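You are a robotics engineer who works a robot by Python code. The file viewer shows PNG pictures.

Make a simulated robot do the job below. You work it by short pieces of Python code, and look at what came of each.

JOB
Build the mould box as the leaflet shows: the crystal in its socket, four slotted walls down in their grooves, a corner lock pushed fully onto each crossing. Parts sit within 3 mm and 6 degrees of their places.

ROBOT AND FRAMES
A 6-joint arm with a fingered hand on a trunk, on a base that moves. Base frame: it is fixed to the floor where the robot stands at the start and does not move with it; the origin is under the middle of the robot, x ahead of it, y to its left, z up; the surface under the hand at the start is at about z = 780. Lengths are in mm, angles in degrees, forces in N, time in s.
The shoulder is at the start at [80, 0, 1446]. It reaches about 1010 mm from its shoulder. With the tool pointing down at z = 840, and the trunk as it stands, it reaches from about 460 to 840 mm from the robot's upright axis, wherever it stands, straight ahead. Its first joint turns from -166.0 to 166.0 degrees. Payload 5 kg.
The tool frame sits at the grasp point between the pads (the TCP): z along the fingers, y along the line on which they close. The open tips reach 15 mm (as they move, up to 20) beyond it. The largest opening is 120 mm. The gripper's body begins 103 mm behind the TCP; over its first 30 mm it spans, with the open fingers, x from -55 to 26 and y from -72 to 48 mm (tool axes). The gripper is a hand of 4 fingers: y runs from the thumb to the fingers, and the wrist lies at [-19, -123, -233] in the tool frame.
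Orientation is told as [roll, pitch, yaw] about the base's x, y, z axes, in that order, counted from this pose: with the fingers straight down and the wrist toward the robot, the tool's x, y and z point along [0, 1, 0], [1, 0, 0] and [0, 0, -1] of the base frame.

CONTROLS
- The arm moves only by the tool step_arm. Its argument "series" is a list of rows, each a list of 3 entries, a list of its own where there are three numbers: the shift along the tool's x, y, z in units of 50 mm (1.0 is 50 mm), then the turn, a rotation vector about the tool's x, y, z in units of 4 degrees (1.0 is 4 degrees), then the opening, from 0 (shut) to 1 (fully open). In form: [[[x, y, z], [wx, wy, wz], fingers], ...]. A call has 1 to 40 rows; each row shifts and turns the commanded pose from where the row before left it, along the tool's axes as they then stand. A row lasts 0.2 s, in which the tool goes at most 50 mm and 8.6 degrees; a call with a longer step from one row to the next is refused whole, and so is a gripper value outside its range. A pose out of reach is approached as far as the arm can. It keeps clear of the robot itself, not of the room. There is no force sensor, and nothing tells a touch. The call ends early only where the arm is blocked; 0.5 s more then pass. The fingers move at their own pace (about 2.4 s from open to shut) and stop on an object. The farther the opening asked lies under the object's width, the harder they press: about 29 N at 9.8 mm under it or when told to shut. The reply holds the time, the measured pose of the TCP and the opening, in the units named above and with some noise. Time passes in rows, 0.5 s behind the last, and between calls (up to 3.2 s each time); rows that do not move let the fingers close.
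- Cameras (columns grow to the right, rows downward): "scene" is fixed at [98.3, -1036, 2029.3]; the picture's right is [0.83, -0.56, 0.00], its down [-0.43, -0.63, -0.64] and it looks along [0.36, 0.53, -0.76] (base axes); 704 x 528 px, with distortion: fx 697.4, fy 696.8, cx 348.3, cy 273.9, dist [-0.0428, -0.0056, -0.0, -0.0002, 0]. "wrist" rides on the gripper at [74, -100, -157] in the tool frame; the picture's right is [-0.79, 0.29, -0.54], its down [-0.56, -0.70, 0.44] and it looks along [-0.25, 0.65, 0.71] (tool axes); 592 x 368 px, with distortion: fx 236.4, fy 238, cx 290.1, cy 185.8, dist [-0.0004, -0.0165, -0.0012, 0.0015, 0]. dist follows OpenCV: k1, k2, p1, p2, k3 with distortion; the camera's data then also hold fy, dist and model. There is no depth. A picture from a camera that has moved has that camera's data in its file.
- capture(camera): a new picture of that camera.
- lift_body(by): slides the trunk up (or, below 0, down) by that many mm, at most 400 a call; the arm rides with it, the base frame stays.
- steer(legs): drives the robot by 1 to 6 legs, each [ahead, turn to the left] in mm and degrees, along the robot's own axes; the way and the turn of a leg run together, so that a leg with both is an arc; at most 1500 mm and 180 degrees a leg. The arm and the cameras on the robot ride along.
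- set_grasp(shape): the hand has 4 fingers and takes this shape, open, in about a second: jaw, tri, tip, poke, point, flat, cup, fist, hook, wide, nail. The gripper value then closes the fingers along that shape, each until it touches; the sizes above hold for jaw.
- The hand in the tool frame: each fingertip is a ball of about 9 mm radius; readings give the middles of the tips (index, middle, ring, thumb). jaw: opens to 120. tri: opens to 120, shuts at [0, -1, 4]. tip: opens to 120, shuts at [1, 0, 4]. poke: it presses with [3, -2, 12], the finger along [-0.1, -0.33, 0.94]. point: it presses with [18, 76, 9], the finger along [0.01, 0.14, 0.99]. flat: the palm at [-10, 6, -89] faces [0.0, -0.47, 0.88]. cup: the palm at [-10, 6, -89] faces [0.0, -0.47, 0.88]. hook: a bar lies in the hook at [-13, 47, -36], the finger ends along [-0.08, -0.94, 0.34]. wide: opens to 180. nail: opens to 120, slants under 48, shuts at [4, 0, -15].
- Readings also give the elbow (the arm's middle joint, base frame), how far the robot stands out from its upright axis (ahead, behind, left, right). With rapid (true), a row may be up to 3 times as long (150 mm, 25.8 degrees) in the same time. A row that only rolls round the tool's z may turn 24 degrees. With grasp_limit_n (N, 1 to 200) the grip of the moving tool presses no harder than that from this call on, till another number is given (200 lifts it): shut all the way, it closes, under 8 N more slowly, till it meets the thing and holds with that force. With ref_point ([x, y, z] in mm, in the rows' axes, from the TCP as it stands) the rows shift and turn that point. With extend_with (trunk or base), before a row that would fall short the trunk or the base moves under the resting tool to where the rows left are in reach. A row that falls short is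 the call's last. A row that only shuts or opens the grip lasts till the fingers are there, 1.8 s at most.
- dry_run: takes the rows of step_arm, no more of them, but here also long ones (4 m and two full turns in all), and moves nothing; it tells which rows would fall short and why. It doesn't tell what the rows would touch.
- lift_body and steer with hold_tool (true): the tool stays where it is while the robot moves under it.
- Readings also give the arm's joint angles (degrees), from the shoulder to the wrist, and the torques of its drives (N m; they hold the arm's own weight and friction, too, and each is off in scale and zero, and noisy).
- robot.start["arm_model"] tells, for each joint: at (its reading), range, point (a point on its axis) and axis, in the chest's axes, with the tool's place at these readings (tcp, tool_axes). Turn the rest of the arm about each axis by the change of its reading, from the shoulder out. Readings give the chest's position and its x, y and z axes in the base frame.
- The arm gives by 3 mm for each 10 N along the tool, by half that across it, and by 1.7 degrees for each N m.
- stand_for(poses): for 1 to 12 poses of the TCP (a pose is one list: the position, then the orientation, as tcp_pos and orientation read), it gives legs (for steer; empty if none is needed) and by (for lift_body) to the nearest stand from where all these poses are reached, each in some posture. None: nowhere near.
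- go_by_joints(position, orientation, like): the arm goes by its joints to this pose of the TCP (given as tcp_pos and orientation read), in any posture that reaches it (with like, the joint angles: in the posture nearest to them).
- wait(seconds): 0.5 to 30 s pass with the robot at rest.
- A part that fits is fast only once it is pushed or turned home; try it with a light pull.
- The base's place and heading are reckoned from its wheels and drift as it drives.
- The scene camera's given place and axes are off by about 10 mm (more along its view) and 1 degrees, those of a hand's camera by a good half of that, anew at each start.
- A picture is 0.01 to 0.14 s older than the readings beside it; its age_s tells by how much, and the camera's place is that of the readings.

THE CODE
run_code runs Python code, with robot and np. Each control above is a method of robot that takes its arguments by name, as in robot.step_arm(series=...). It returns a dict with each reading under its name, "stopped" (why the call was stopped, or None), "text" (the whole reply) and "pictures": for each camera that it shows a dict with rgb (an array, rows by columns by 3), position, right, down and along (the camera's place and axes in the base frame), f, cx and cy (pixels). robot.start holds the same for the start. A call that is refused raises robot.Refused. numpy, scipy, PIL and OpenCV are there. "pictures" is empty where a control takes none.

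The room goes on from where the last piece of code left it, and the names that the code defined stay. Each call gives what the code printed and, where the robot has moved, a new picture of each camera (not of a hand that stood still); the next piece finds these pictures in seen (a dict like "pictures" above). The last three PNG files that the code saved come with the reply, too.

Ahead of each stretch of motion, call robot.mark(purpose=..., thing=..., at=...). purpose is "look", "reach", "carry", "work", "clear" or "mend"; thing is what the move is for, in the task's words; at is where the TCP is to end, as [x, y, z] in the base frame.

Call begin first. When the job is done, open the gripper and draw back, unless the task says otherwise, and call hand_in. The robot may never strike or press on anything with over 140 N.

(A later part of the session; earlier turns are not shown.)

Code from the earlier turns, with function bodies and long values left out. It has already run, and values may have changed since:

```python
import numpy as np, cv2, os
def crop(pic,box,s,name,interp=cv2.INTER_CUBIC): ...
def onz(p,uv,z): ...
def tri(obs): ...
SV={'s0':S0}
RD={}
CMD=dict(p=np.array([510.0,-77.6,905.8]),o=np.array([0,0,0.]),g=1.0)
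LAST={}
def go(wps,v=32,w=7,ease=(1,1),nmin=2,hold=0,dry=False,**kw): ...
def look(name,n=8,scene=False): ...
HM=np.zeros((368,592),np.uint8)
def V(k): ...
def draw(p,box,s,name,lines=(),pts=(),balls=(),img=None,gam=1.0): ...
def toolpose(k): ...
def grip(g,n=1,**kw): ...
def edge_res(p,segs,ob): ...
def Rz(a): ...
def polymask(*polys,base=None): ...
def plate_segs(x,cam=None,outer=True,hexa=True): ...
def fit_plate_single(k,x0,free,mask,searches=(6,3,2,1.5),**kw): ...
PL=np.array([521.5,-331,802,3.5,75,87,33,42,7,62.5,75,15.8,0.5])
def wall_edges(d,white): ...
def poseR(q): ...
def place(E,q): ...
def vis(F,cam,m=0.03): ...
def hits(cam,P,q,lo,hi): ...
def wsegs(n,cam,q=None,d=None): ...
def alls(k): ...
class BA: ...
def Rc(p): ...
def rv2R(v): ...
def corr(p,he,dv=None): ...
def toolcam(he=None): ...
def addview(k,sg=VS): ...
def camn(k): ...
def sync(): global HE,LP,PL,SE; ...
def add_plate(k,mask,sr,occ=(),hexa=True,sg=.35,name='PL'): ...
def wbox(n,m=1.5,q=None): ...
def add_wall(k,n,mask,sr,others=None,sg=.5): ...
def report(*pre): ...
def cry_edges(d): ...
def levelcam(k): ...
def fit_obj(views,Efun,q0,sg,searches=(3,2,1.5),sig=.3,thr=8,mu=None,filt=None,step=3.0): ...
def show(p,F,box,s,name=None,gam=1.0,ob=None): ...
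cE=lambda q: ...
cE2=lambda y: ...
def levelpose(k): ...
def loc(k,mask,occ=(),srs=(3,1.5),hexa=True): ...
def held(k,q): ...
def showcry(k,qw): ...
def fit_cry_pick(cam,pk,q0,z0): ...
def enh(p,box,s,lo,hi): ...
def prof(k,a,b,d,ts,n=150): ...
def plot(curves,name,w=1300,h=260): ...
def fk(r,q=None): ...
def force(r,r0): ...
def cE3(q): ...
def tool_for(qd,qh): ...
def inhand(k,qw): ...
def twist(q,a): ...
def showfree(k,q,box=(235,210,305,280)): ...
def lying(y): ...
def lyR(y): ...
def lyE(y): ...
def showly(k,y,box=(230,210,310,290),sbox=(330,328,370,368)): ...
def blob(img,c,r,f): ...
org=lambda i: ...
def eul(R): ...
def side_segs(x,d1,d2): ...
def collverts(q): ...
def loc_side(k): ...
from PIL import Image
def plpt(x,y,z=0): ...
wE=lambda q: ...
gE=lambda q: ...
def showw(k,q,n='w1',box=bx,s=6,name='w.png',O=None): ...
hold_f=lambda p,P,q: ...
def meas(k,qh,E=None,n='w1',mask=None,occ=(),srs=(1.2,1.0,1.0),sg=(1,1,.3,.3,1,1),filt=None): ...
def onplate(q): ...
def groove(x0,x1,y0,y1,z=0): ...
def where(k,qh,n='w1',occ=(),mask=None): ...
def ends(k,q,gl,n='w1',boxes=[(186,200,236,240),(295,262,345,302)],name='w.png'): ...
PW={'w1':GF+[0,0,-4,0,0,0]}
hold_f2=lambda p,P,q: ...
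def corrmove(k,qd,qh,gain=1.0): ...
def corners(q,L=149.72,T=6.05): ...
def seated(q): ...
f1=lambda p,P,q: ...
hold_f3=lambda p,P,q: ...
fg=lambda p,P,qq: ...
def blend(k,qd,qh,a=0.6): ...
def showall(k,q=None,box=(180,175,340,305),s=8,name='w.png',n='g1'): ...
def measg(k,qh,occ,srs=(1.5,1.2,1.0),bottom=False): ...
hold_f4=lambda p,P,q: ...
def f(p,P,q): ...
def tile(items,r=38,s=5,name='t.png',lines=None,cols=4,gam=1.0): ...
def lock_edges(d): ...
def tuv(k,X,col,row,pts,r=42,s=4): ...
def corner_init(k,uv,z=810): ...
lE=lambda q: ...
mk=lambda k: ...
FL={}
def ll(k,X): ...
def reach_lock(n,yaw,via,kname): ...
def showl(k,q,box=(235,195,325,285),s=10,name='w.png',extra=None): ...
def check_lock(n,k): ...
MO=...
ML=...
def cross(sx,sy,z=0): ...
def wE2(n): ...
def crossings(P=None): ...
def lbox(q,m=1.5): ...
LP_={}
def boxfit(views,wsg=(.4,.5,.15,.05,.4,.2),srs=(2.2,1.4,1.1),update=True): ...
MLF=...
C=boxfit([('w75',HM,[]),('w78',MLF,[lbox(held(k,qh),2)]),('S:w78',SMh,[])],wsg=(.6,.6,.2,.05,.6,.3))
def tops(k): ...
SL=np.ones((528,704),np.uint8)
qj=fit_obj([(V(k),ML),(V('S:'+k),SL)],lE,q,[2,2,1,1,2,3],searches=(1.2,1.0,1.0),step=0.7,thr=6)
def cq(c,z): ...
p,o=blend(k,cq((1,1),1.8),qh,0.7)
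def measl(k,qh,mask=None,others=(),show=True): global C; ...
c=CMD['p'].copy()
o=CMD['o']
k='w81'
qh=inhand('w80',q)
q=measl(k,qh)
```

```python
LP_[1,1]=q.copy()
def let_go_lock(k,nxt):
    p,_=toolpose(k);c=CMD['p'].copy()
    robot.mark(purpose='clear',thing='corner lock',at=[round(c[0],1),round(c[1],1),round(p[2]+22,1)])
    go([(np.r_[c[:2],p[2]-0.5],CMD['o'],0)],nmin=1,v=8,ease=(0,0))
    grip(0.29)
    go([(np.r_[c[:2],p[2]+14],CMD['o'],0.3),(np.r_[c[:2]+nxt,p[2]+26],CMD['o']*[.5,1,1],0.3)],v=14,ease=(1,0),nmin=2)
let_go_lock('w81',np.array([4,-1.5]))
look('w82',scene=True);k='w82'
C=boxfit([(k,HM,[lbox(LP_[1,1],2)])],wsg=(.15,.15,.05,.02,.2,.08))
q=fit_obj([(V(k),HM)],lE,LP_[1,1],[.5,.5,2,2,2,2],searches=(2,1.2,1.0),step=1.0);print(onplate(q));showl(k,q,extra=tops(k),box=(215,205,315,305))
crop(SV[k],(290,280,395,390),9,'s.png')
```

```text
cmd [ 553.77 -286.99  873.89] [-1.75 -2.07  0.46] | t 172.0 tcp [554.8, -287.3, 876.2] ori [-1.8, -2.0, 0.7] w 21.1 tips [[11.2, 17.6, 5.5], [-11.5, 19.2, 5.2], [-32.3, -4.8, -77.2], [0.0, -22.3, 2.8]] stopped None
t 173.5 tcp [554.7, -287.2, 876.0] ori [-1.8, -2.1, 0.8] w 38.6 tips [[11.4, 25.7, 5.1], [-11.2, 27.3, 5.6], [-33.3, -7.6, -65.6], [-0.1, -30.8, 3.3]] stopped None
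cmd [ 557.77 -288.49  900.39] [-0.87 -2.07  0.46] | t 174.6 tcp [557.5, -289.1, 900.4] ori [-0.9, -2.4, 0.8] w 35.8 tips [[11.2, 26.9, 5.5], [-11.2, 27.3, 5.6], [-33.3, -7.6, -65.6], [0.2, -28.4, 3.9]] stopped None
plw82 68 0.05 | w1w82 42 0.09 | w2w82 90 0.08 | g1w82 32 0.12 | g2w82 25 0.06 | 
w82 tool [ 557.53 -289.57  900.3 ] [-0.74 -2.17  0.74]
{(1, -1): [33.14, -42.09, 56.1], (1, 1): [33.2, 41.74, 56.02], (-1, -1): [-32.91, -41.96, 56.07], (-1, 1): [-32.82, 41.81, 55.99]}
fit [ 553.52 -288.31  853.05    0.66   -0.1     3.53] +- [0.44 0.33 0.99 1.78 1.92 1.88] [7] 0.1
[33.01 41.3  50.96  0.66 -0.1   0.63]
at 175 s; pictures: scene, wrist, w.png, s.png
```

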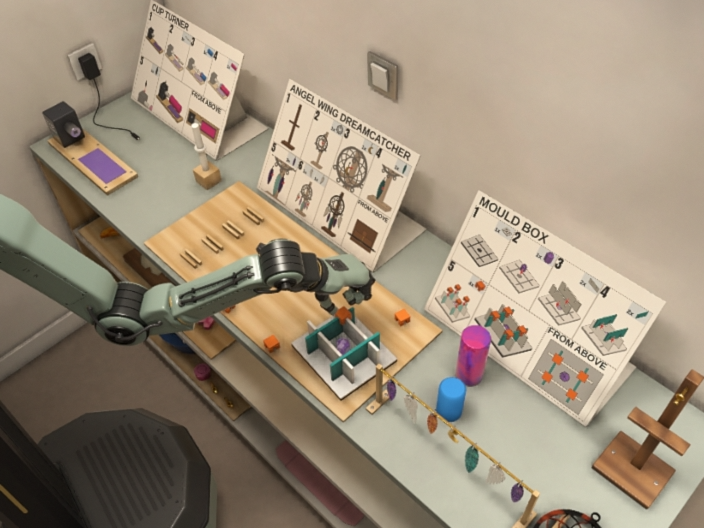

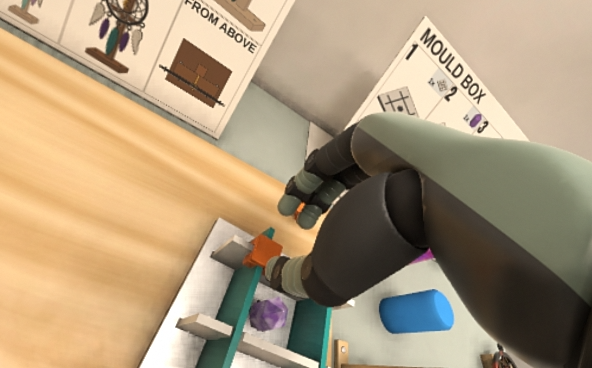

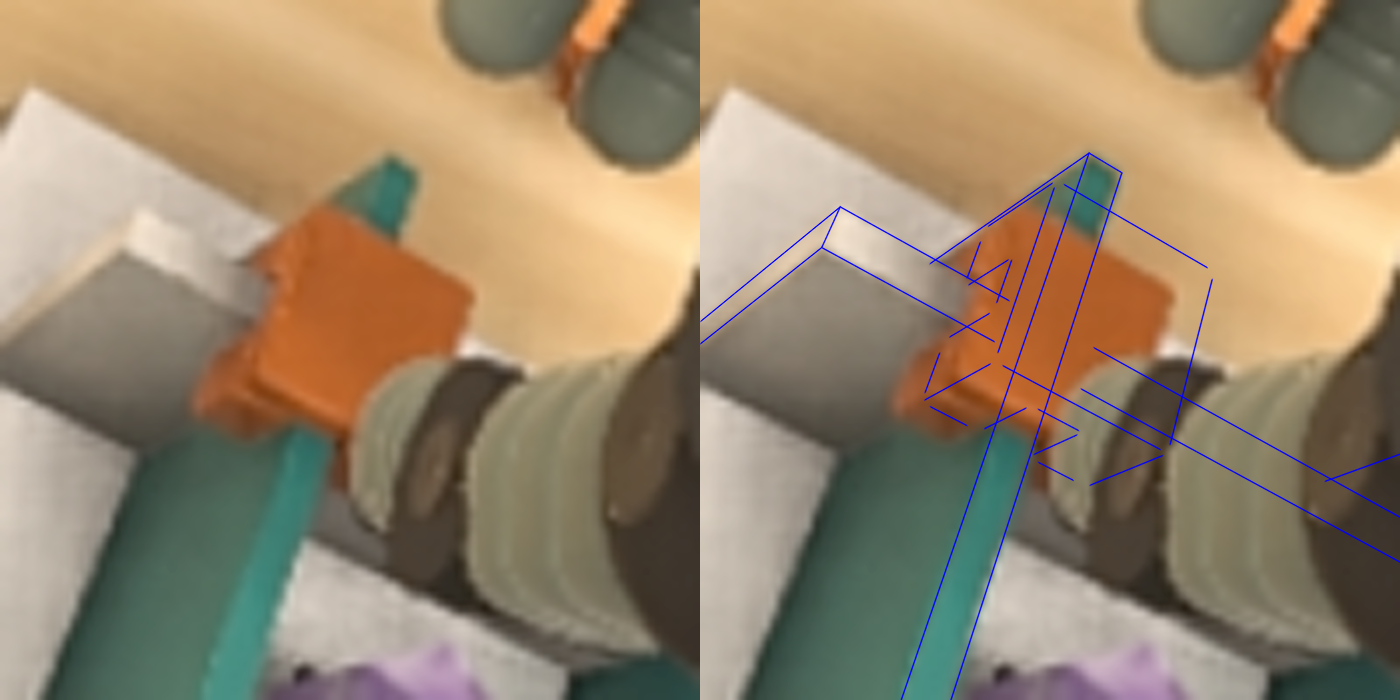

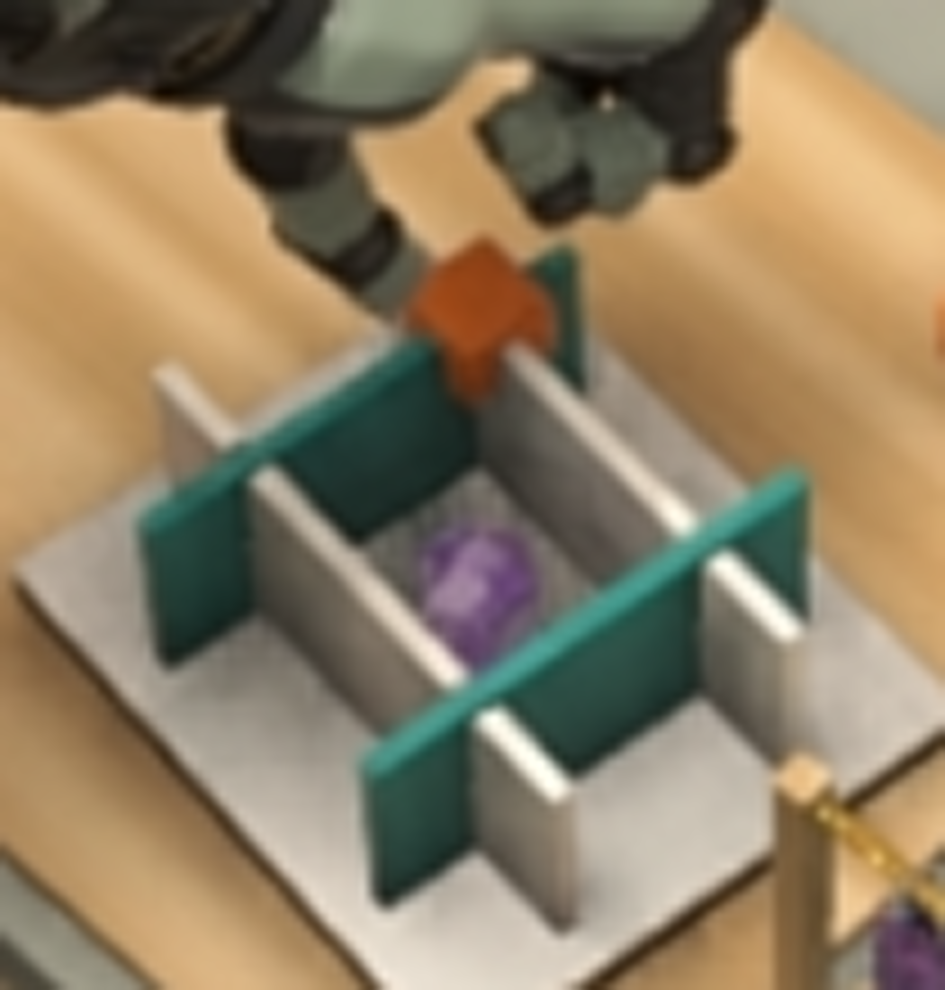

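```python
k='w82'
MO2=polymask(np.array([(345,500),(352,410),(390,365),(450,352),(520,360),(620,345),(690,270),(720,100),(900,100),(900,760),(400,640)])/7+[215,205])
def fwalls(p,P,q):
    ok=np.ones(len(P),bool)
    for n in PW: ok&=~hits(p['position'],P,*wbox(n,0.1,PW[n]))
    return ok
SL2=np.zeros((528,704),np.uint8)
for z0 in (-15,-11):
    q=fit_obj([(V(k),MO2),(V('S:'+k),SL2)],lE,cq((1,1),z0),[.5,.5,3,1,1,1],searches=(2,1.2,1.0),step=1.0,filt=fwalls);print(onplate(q))
showl(k,q,extra=tops(k),box=(225,215,305,295),s=12)
F=lE(q);v=V('S:'+k);Image.fromarray(np.hstack([draw(v,(325,298,361,334),20,None),draw(v,(325,298,361,334),20,None,lines=F[vis(F,v['position'])][:,:2])])).save('s.png')
```

```text
fit [ 554.35 -288.35  843.42    0.4    -1.31    3.34] +- [0.16 0.15 0.23 0.42 0.34 0.32] [87, 28] 0.16
[33.83 41.21 41.34  0.4  -1.31  0.44]
fit [ 554.3  -288.33  843.53    0.34   -1.31    3.31] +- [0.16 0.15 0.23 0.42 0.34 0.32] [87, 30] 0.18
[33.78 41.24 41.44  0.34 -1.31  0.41]
at 175 s; pictures: w.png, s.png
```

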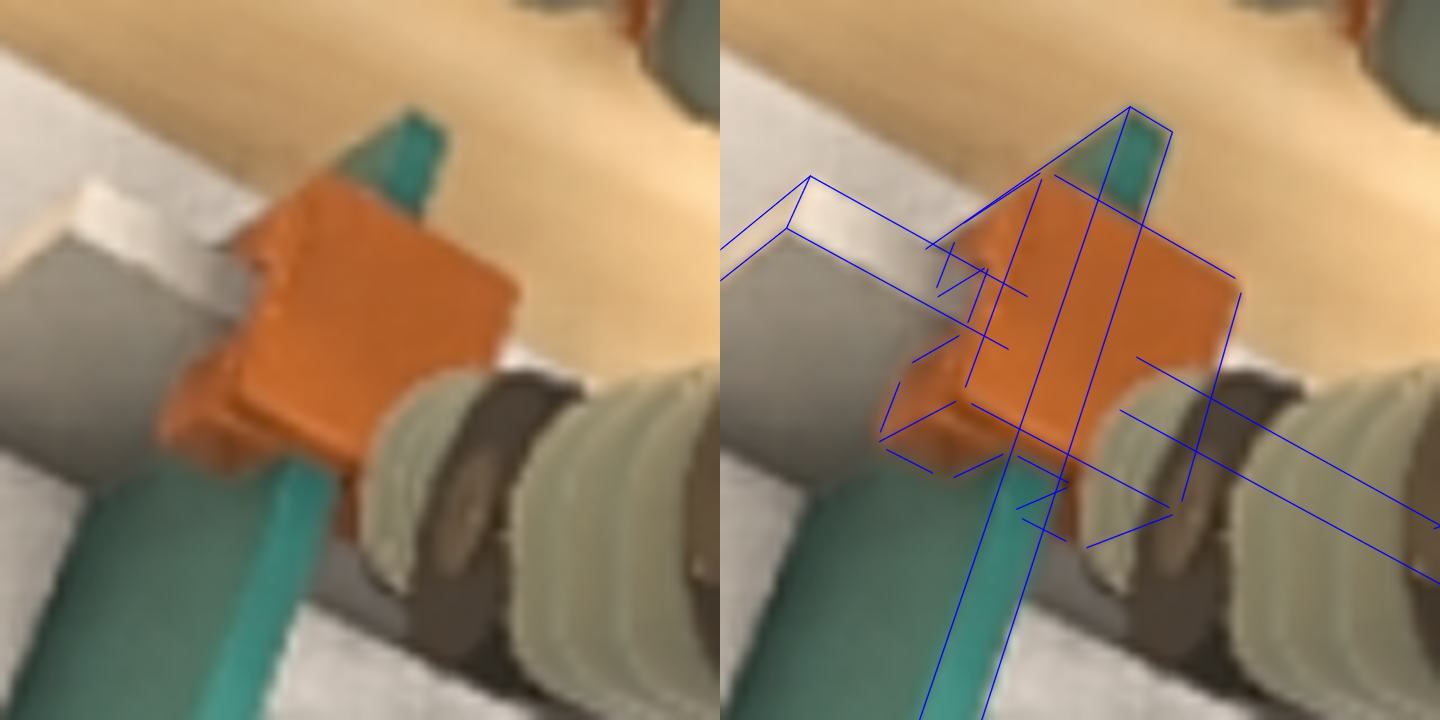

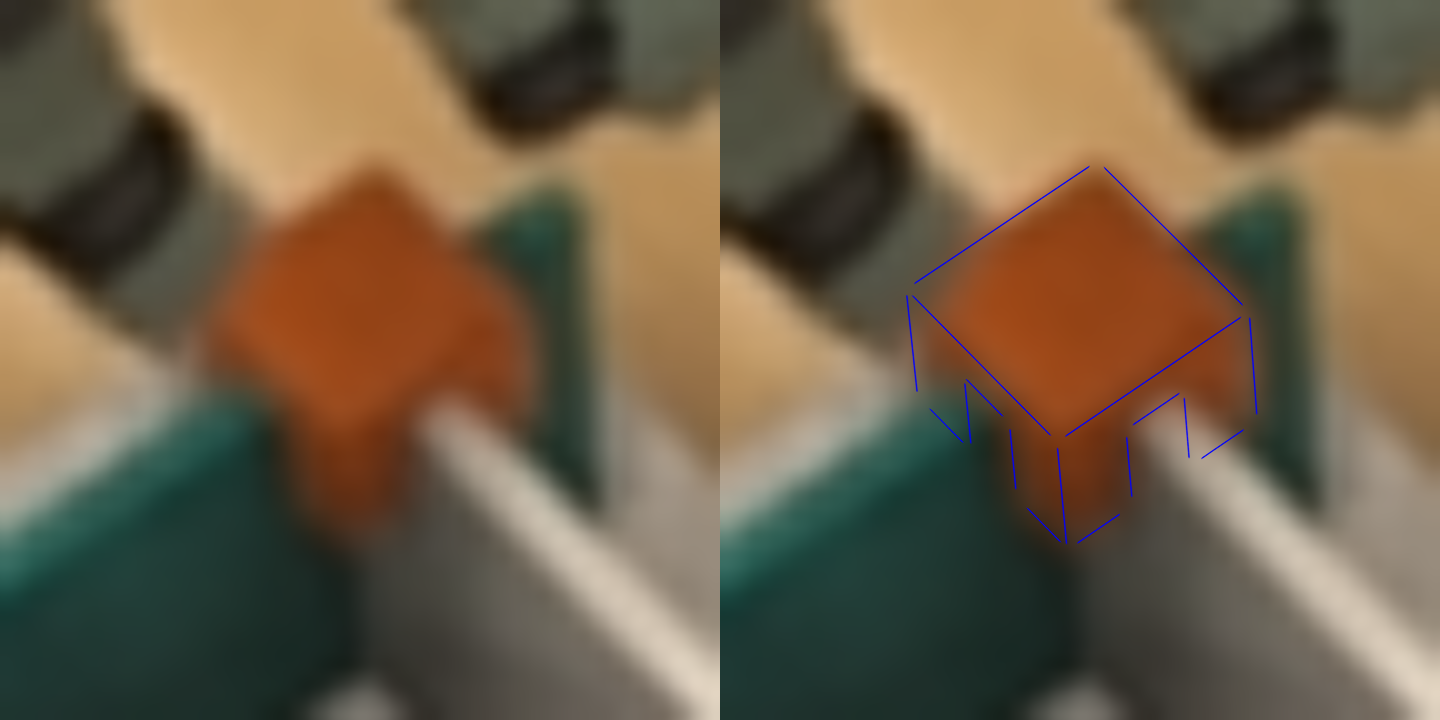

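```python
LP_[1,1]=q.copy()
v=V('S:w82')
a=np.ravel(onz(v,(426,309),781));b=np.ravel(onz(v,(586,424),781));print(a,b)
print(tri([(V('S:w82'),(478.5,191)),(V('w78'),(443,12))]))
print(np.ravel(onz(V('w74'),(101,92),781)))
q=FL['D'];o=(0,-2,-4.65);tgt=np.array([q[0],q[1],808.5])
go([((622,-314,892),(0,-2,-2),0.31),((671,-333,862),o,0.31),(tgt+[0,0,27],o,0.31),(tgt,o,0.31)],v=28,dry=True)
```

```text
[ 743.12 -339.43  781.  ] [ 816.88 -748.37  781.  ]
(array([ 883.44, -314.2 , 1045.01]), [array([-0.1, -0.2]), array([-0. ,  0.4])])
[ 740.84 -341.51  781.  ]
every row is in reach
fingertips at the last pose, as now bent (base frame): [[705.0, -326.0, 805.0], [703.0, -348.0, 805.0], [664.0, -367.0, 874.0], [649.0, -333.0, 804.0]]
at 175 s; pictures: scene, wrist
```

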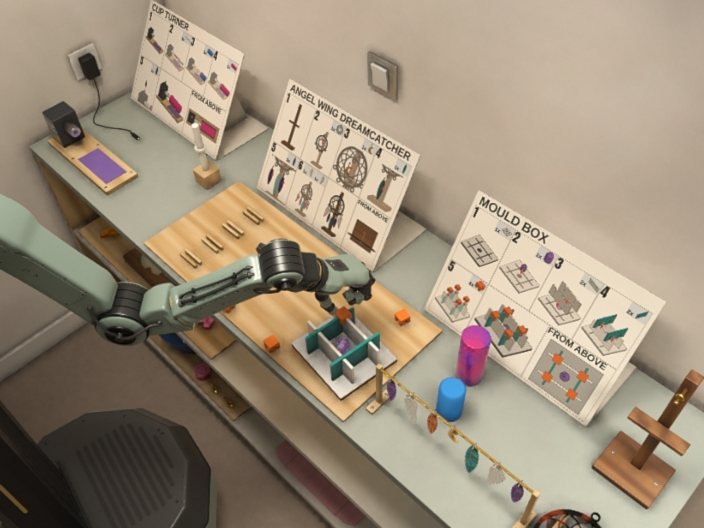

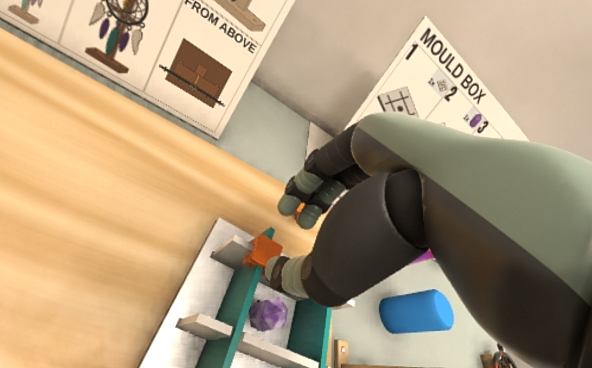

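```python
def take_lock(n,yaw,via,k1,k2):
    q0=reach_lock(n,yaw,via,k1)
    q=fit_obj([(V(k1),MO)],lE,q0,[2,2,.7,.2,.2,2],searches=(3,2,1.5,1.0),step=1.0);qi=inhand(k1,q);print('open',qi);showl(k1,q,name='w2.png')
    if abs(qi[1])<1.7 and abs(qi[0])<3.5 and -22.8<qi[2]<-19 and abs(qi[5])<4:
        return close_lock(qi,k2)
    print('NOT CLOSED');return None
def close_lock(qi,k2):
    grip(0.0,grasp_limit_n=9);look(k2)
    t=np.array(LAST['r']['fingertips']);xc=((t[0,1]+t[1,1])/2+t[3,1])/2
    q=fit_obj([(V(k2),ML)],lE,held(k2,np.r_[xc,qi[1:4],2,0]),[2,2,.4,1,2,3],searches=(2.5,1.5,1.0),step=1.0);qh=inhand(k2,q);print('held',qh);showl(k2,q);return qh
qh=take_lock('D',-4.65,[((622,-314,892),(0,-2,-2),0.31),((671,-333,862),(0,-2,-4.65),0.31)],'w83','w84')
```

```text
cmd [ 677.11 -335.1   808.5 ] [ 0.   -2.   -4.65] | t 176.9 tcp [676.2, -335.6, 810.5] ori [0.1, -1.9, -4.2] w 35.8 tips [[11.2, 26.9, 5.5], [-11.2, 27.3, 5.6], [-33.3, -7.6, -65.6], [0.2, -28.4, 3.9]] stopped None
prior [ -0.45   0.86 -22.14  -0.13   1.84  -0.43]
fit [ 676.99 -335.35  787.65   -0.04   -0.1    -4.67] +- [0.22 0.17 0.32 0.17 0.17 0.24] [128] 0.16
open [ -0.56   0.61 -22.29  -0.17   1.75  -0.45]
t 178.0 tcp [676.3, -335.6, 810.7] ori [0.1, -2.0, -4.3] w 22.1 tips [[11.0, 19.4, 4.5], [-10.7, 18.1, 5.4], [-33.1, -7.7, -66.9], [-0.2, -23.7, 3.1]] stopped None
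fit [ 676.09 -335.69  787.44   -0.03   -0.6    -3.96] +- [0.24 0.18 0.29 0.29 0.43 0.26] [99] 0.15
held [ -1.69   0.24 -22.55  -0.09   1.27   0.26]
at 178 s; pictures: scene, wrist, w2.png, w.png
```

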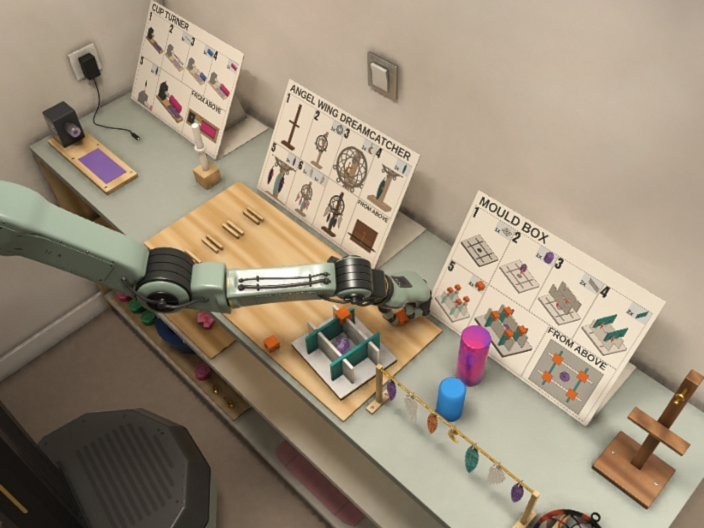

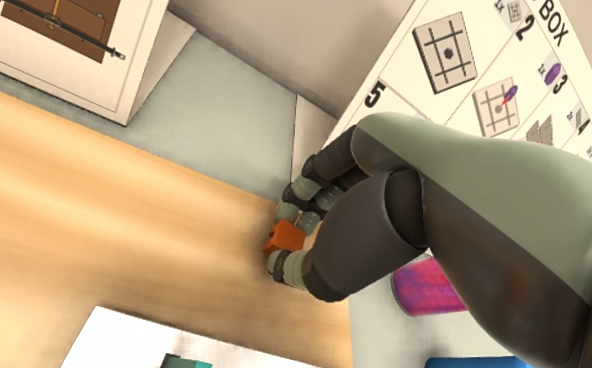

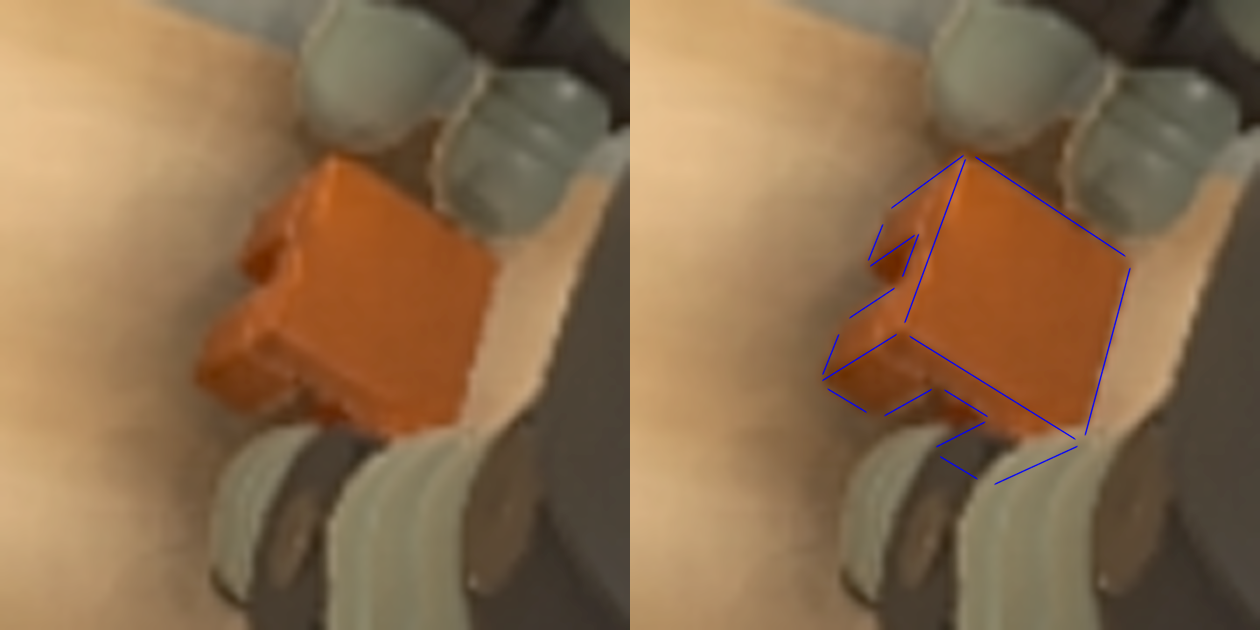

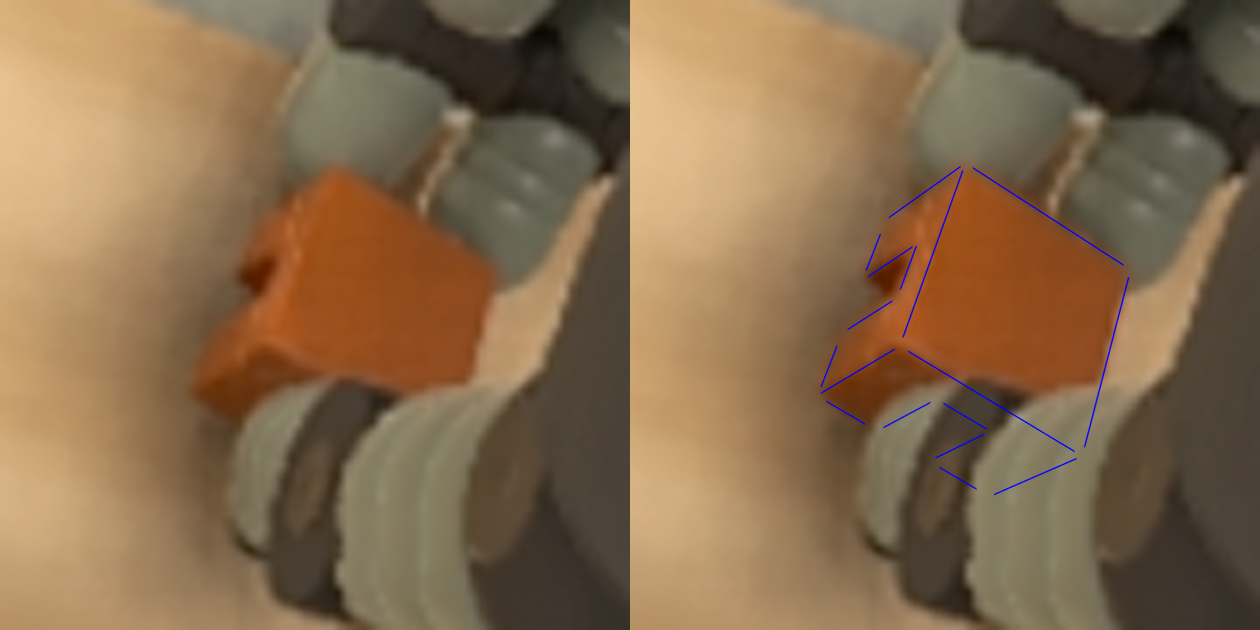

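```python
def carry_lock(c,qh,via,kname,h=6.0):
    p,o=tool_for(cq(c,h),qh);print(p,o)
    robot.mark(purpose='carry',thing='corner lock',at=(p-[0,0,h+6]).round(1).tolist())
    go(via(p,o)+[(p,o,0)],v=28,w=6.5,hold=1)
    look(kname,scene=True)
    return measl(kname,qh,others=[lbox(x,2) for x in LP_.values()])
s=CMD['p'].copy()
q=carry_lock((1,-1),qh+[0,0,0,0,0.5,0],lambda p,o:[(s+[-2,-1,30],(0,-2,-4),0),((645,-348,890),(0,-2,-1),0),(p+[18,4,16],o,0)],'w85')
k='w85';draw(V(k),(130,130,380,368),5,'w2.png',lines=tops(k));
```

```text
[ 558.89 -371.82  886.78] [ 0.1  -1.77  2.64]
cmd [ 558.89 -371.82  886.78] [ 0.1  -1.77  2.64] | t 180.5 tcp [558.6, -371.0, 885.9] ori [0.0, -1.8, 2.6] w 22.2 tips [[11.1, 17.9, 4.8], [-10.7, 18.1, 5.4], [-32.5, -5.6, -76.8], [0.4, -21.9, 2.6]] stopped None
plw85 132 0.13 | w1w85 103 0.07 | w2w85 176 0.11 | g1w85 79 0.08 | g2w85 118 0.14 | 
w85 tool [ 558.9  -371.98  885.99] [-0.02 -1.68  2.59]
{(1, -1): [32.97, -42.3, 56.11], (1, 1): [33.06, 41.91, 56.02], (-1, -1): [-33.17, -42.2, 56.07], (-1, 1): [-33.07, 42.0, 55.99]}
fit [ 557.93 -371.66  863.49    0.26    0.16    1.91] +- [0.2  0.13 0.21 0.29 0.37 0.24] [105] 0.18
inhand [ -1.62   0.36 -22.46   0.25   1.84  -0.69] plate [ 33.18 -42.17  61.41   0.26   0.16  -1.  ] prior [ 33.11 -42.29  61.31  -0.12   0.08  -0.05]
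at 181 s; pictures: scene, wrist, w.png, w2.png
```

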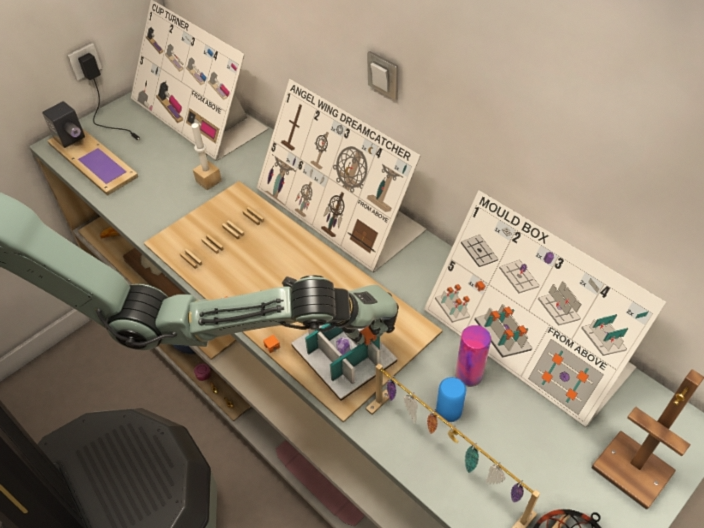

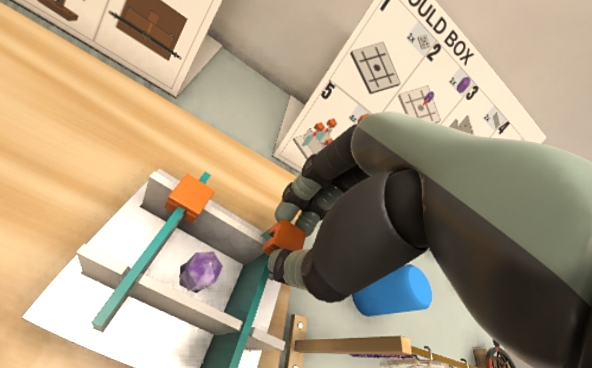

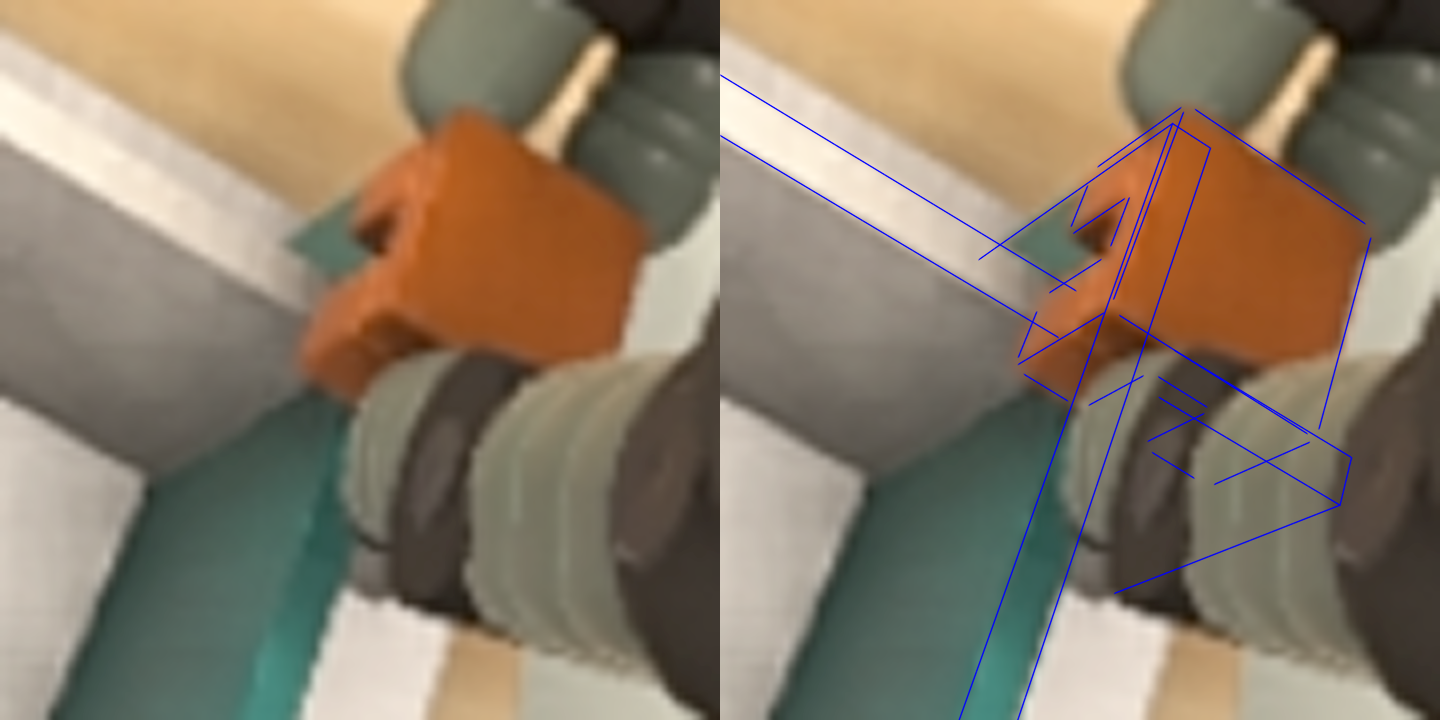

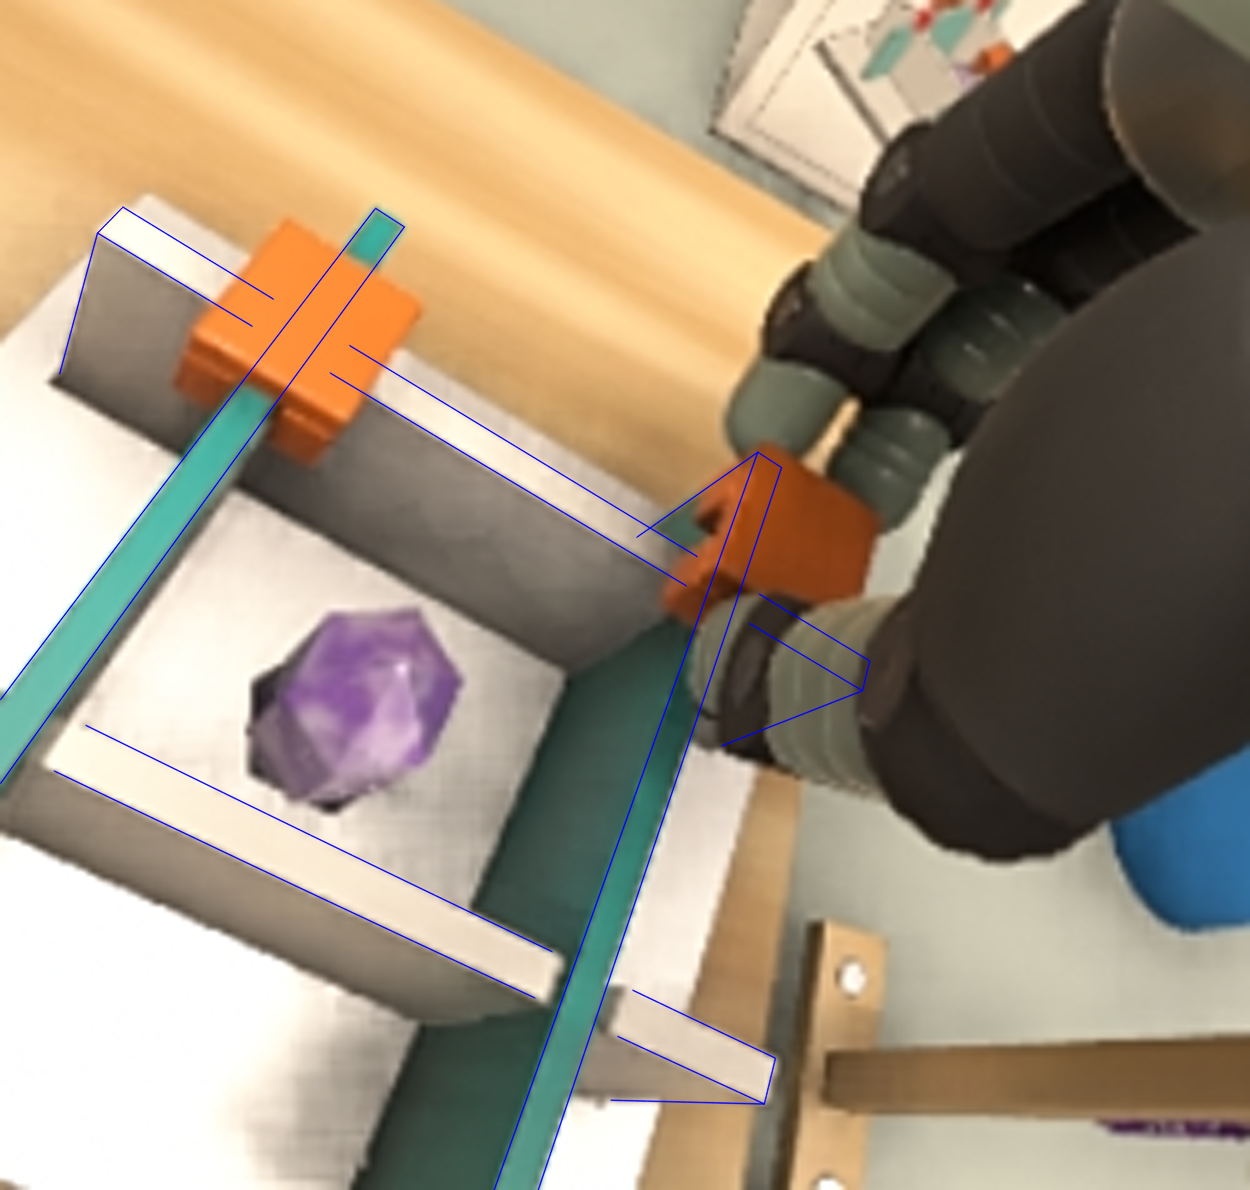

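```python
qh=inhand(k,q)
c=CMD['p'].copy();o=CMD['o']+[-0.1,0,0.7]
go([(c+[-0.5,0.1,-3],o,0),(np.r_[c[:2]+[-0.5,0.1],874.3],o,0)],v=3,w=1)
look('w86',scene=True);k='w86';print('F',force(LAST['r'],RD['w85']))
q=measl(k,qh,others=[lbox(x,2) for x in LP_.values()])
```

```text
cmd [ 558.39 -371.72  874.3 ] [-0.   -1.77  3.34] | t 182.3 tcp [558.1, -371.9, 874.8] ori [-0.1, -1.8, 3.6] w 22.2 tips [[11.1, 17.9, 4.8], [-10.7, 18.1, 5.4], [-32.5, -5.6, -76.8], [0.4, -21.9, 2.6]] stopped None
F [0.51 0.36 0.03]
plw86 130 0.08 | w1w86 101 0.09 | w2w86 190 0.1 | g1w86 63 0.08 | g2w86 131 0.11 | 
w86 tool [ 558.23 -372.26  875.15] [ 0.04 -1.7   3.65]
{(1, -1): [32.7, -42.43, 56.1], (1, 1): [32.85, 41.83, 56.02], (-1, -1): [-33.21, -42.36, 56.08], (-1, 1): [-33.15, 41.92, 55.99]}
fit [ 557.33 -371.85  852.6     1.12    0.06    3.44] +- [0.2  0.14 0.22 0.33 0.38 0.27] [100] 0.21
inhand [ -1.54   0.45 -22.52   1.07   1.76  -0.21] plate [ 32.58 -42.33  50.51   1.12   0.06   0.54] prior [ 32.5  -42.41  50.57   0.32   0.15   0.06]
at 182 s; pictures: scene, wrist, w.png
```

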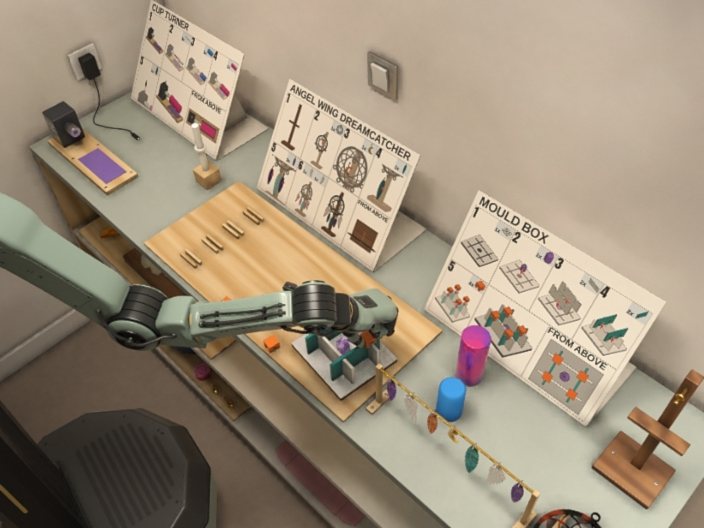

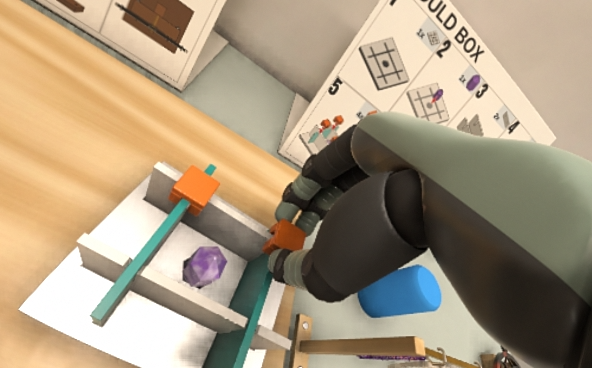

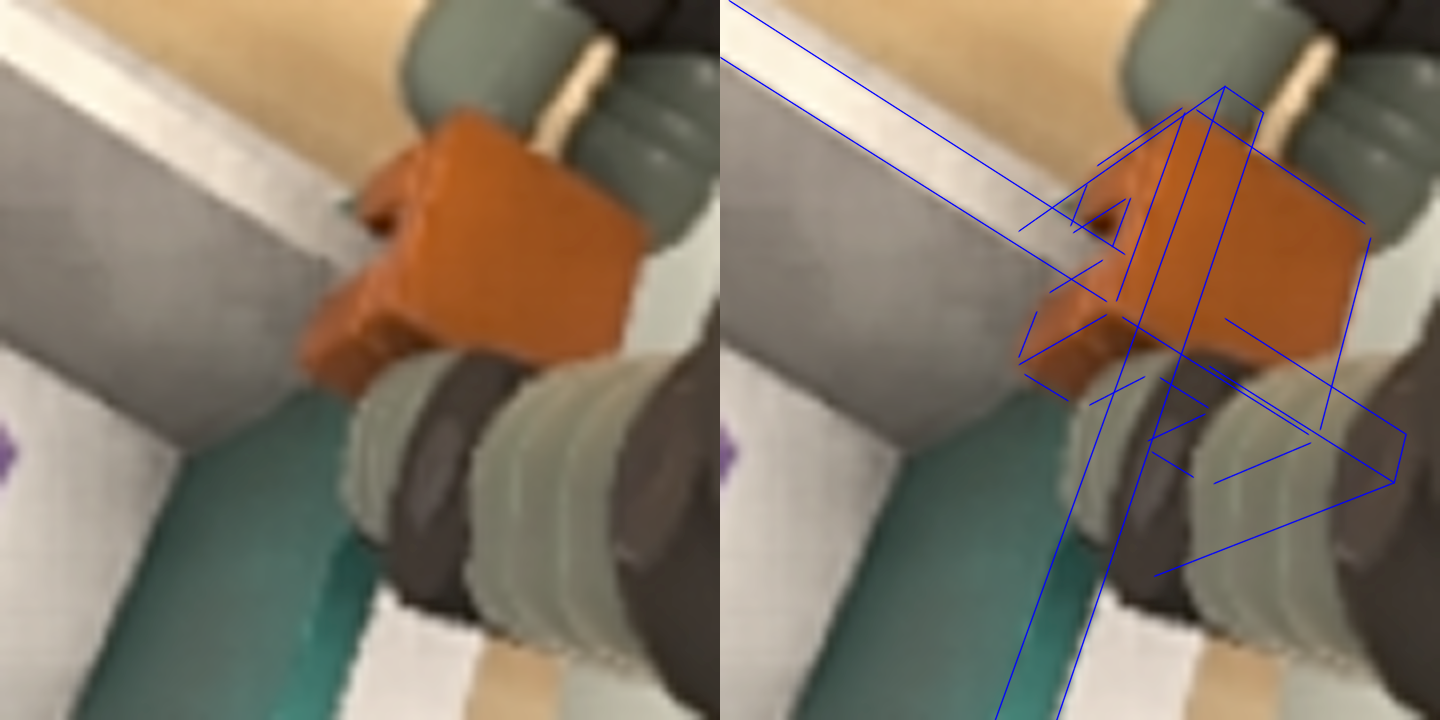

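```python
def drop_lock(k,c,nxt,k2):
    p,_=toolpose(k);s=CMD['p'].copy()
    robot.mark(purpose='clear',thing='corner lock',at=[round(s[0],1),round(s[1],1),round(p[2]+24,1)])
    grip(0.29)
    go([(s+[0,0,13],CMD['o'],0.3),(s+np.r_[nxt,25],CMD['o']*[.5,1,1],0.3)],v=14,ease=(1,0),nmin=2)
    look(k2,scene=True);return seat(k2,c)
def seat(k,c,mask=None,scene=True):
    global C
    C=boxfit([(k,HM,[lbox(x,2) for x in LP_.values()]+[lbox(cq(c,-15),2)])],wsg=(.15,.15,.05,.02,.2,.08))
    q=fit_obj([(V(k),MO2 if mask is None else mask)],lE,cq(c,-14.7),[.3,.3,3,1,1,1],searches=(2.5,1.5,1.0),step=1.0,filt=fwalls);print('seat',c,onplate(q));LP_[c]=q
    showl(k,q,extra=tops(k),box=(215,205,315,305));crop(SV[k],(290,280,395,390),9,'s.png');return q
q=drop_lock('w86',(1,-1),[-3,3],'w87')
```

```text
t 183.8 tcp [558.1, -372.0, 875.0] ori [0.0, -1.8, 3.6] w 38.3 tips [[11.6, 25.9, 4.6], [-10.4, 26.9, 5.4], [-32.9, -8.2, -67.6], [0.6, -30.7, 2.6]] stopped None
cmd [ 555.39 -368.72  899.3 ] [-0.   -1.77  3.34] | t 184.8 tcp [555.1, -369.1, 898.4] ori [-0.1, -1.8, 3.6] w 35.0 tips [[11.1, 26.2, 4.9], [-11.4, 26.6, 5.3], [-32.5, -9.2, -65.3], [0.2, -27.3, 4.5]] stopped None
plw87 115 0.05 | w1w87 88 0.06 | w2w87 116 0.06 | g1w87 23 0.09 | g2w87 112 0.09 | 
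w87 tool [ 555.31 -369.59  900.51] [-0.02 -1.85  3.64]
{(1, -1): [32.82, -42.35, 56.1], (1, 1): [32.95, 41.84, 56.02], (-1, -1): [-33.28, -42.28, 56.08], (-1, 1): [-33.25, 41.86, 55.99]}
fit [ 557.53 -371.98  843.93   -1.09   -1.24    2.41] +- [0.23 0.16 0.37 0.41 0.37 0.37] [78] 0.14
seat (1, -1) [ 32.77 -42.47  41.84  -1.09  -1.24  -0.49]
at 185 s; pictures: scene, wrist, w.png, s.png
```

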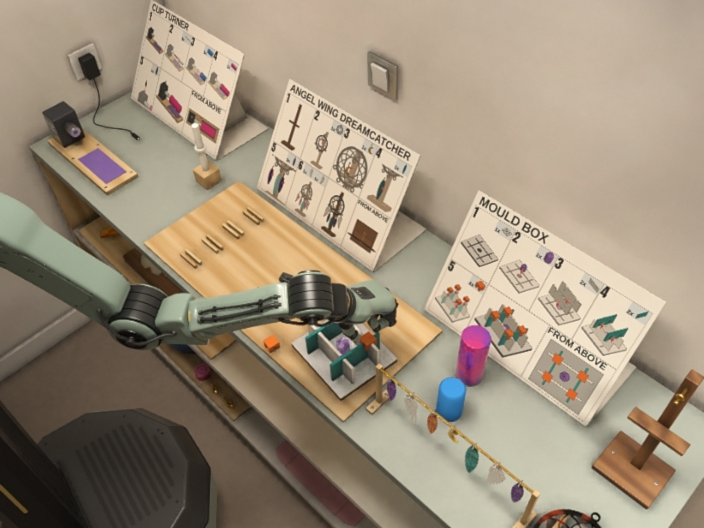

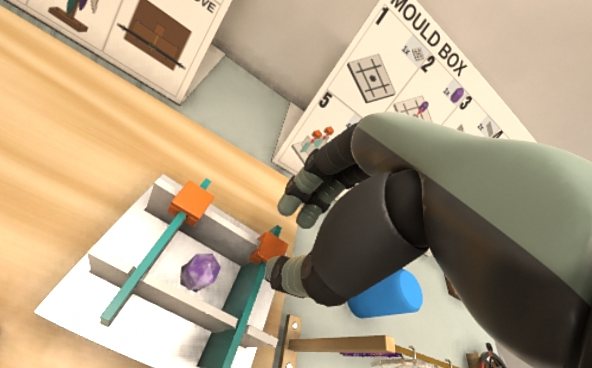

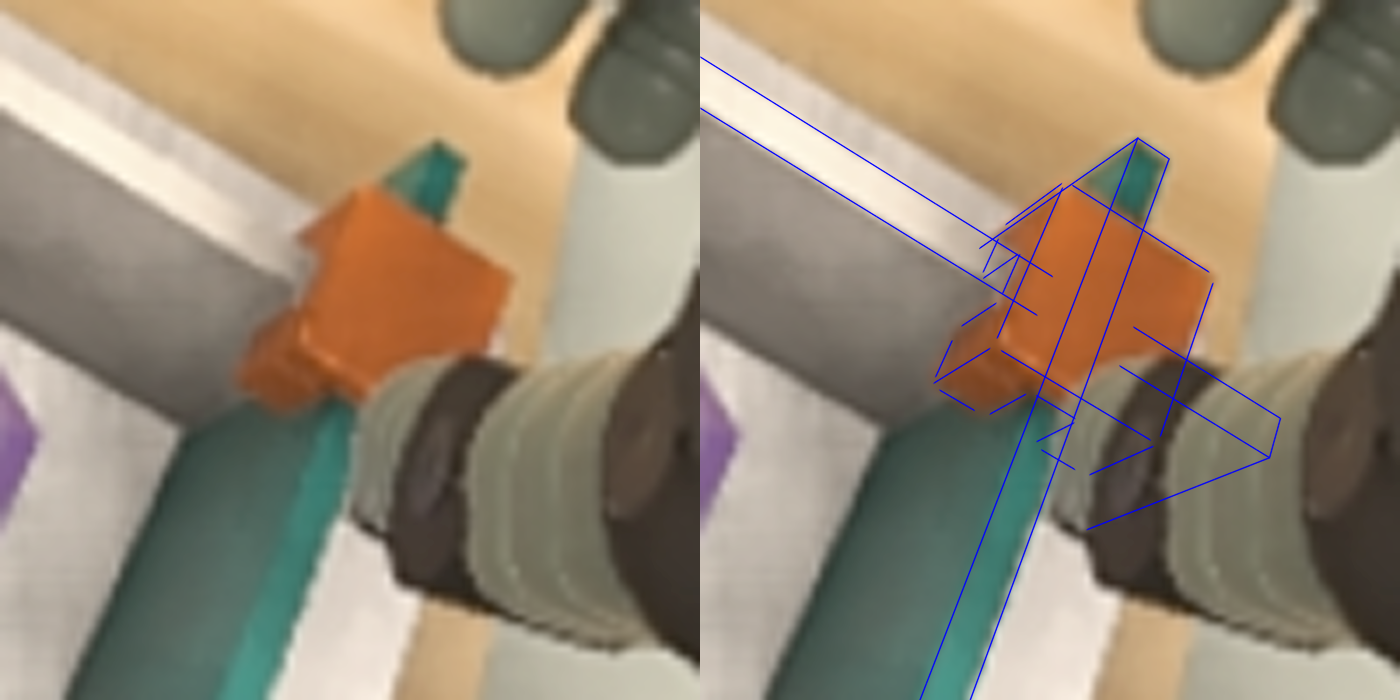

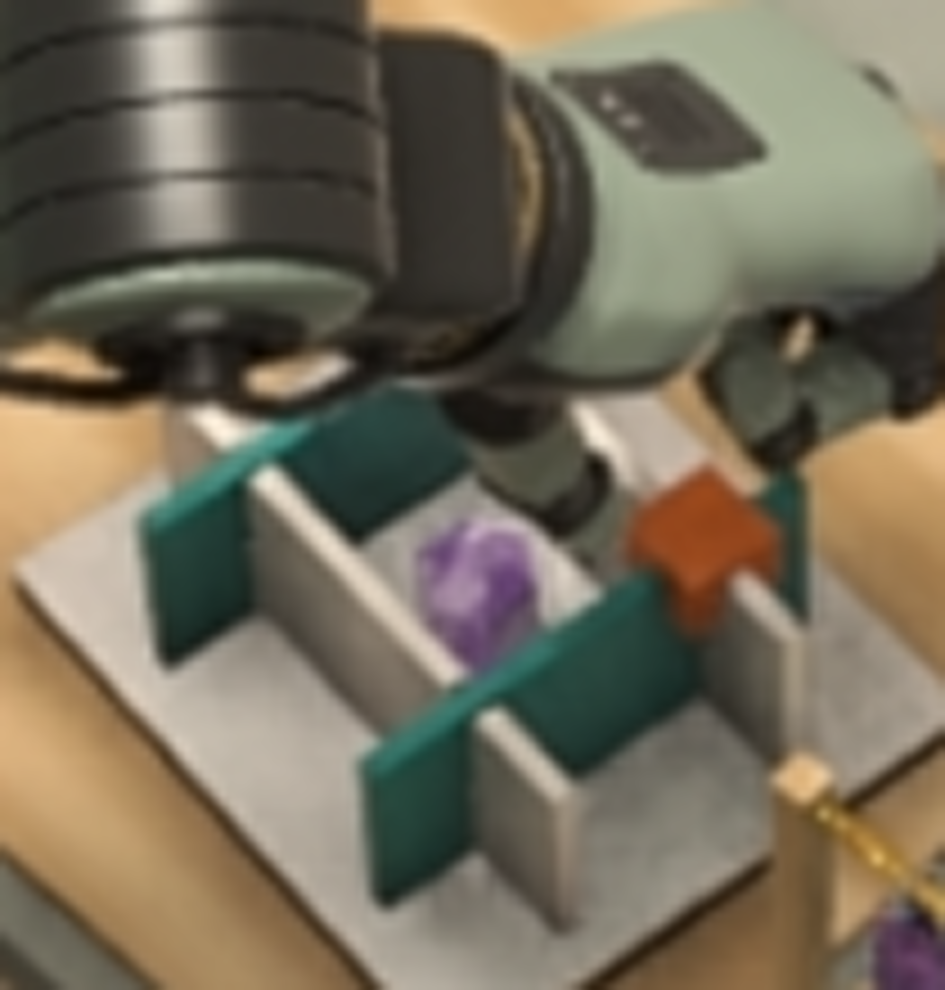

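```python
qh=take_lock('B',-0.15,[((470,-280,903),(0,-2,1.2),0.31),((415,-229,868),(0,-2,-0.15),0.31)],'w88','w89')
```

```text
cmd [ 409.71 -223.69  808.5 ] [ 0.   -2.   -0.15] | t 187.9 tcp [410.5, -225.3, 806.8] ori [0.0, -1.9, 0.2] w 35.0 tips [[11.1, 26.2, 4.9], [-11.4, 26.6, 5.3], [-32.5, -9.2, -65.3], [0.2, -27.3, 4.5]] stopped None
prior [ -1.7    3.07 -18.95   0.01   1.93  -0.36]
fit [ 409.78 -225.53  786.57    0.14    0.01    0.27] +- [0.24 0.16 0.33 0.18 0.17 0.23] [131] 0.21
open [ -1.66   1.22 -19.73   0.16   1.93   0.05]
t 189.0 tcp [410.7, -225.4, 807.0] ori [-0.1, -1.9, 0.2] w 21.2 tips [[10.8, 20.1, 5.1], [-11.4, 20.4, 5.3], [-32.7, -7.9, -67.6], [-0.1, -21.1, 3.4]] stopped None
fit [ 411.23 -225.93  786.62    0.47   -0.61   -0.18] +- [0.26 0.17 0.29 0.28 0.35 0.26] [108] 0.13
held [ -0.44   1.02 -19.88   0.51   1.31  -0.39]
at 189 s; pictures: scene, wrist, w2.png, w.png
```

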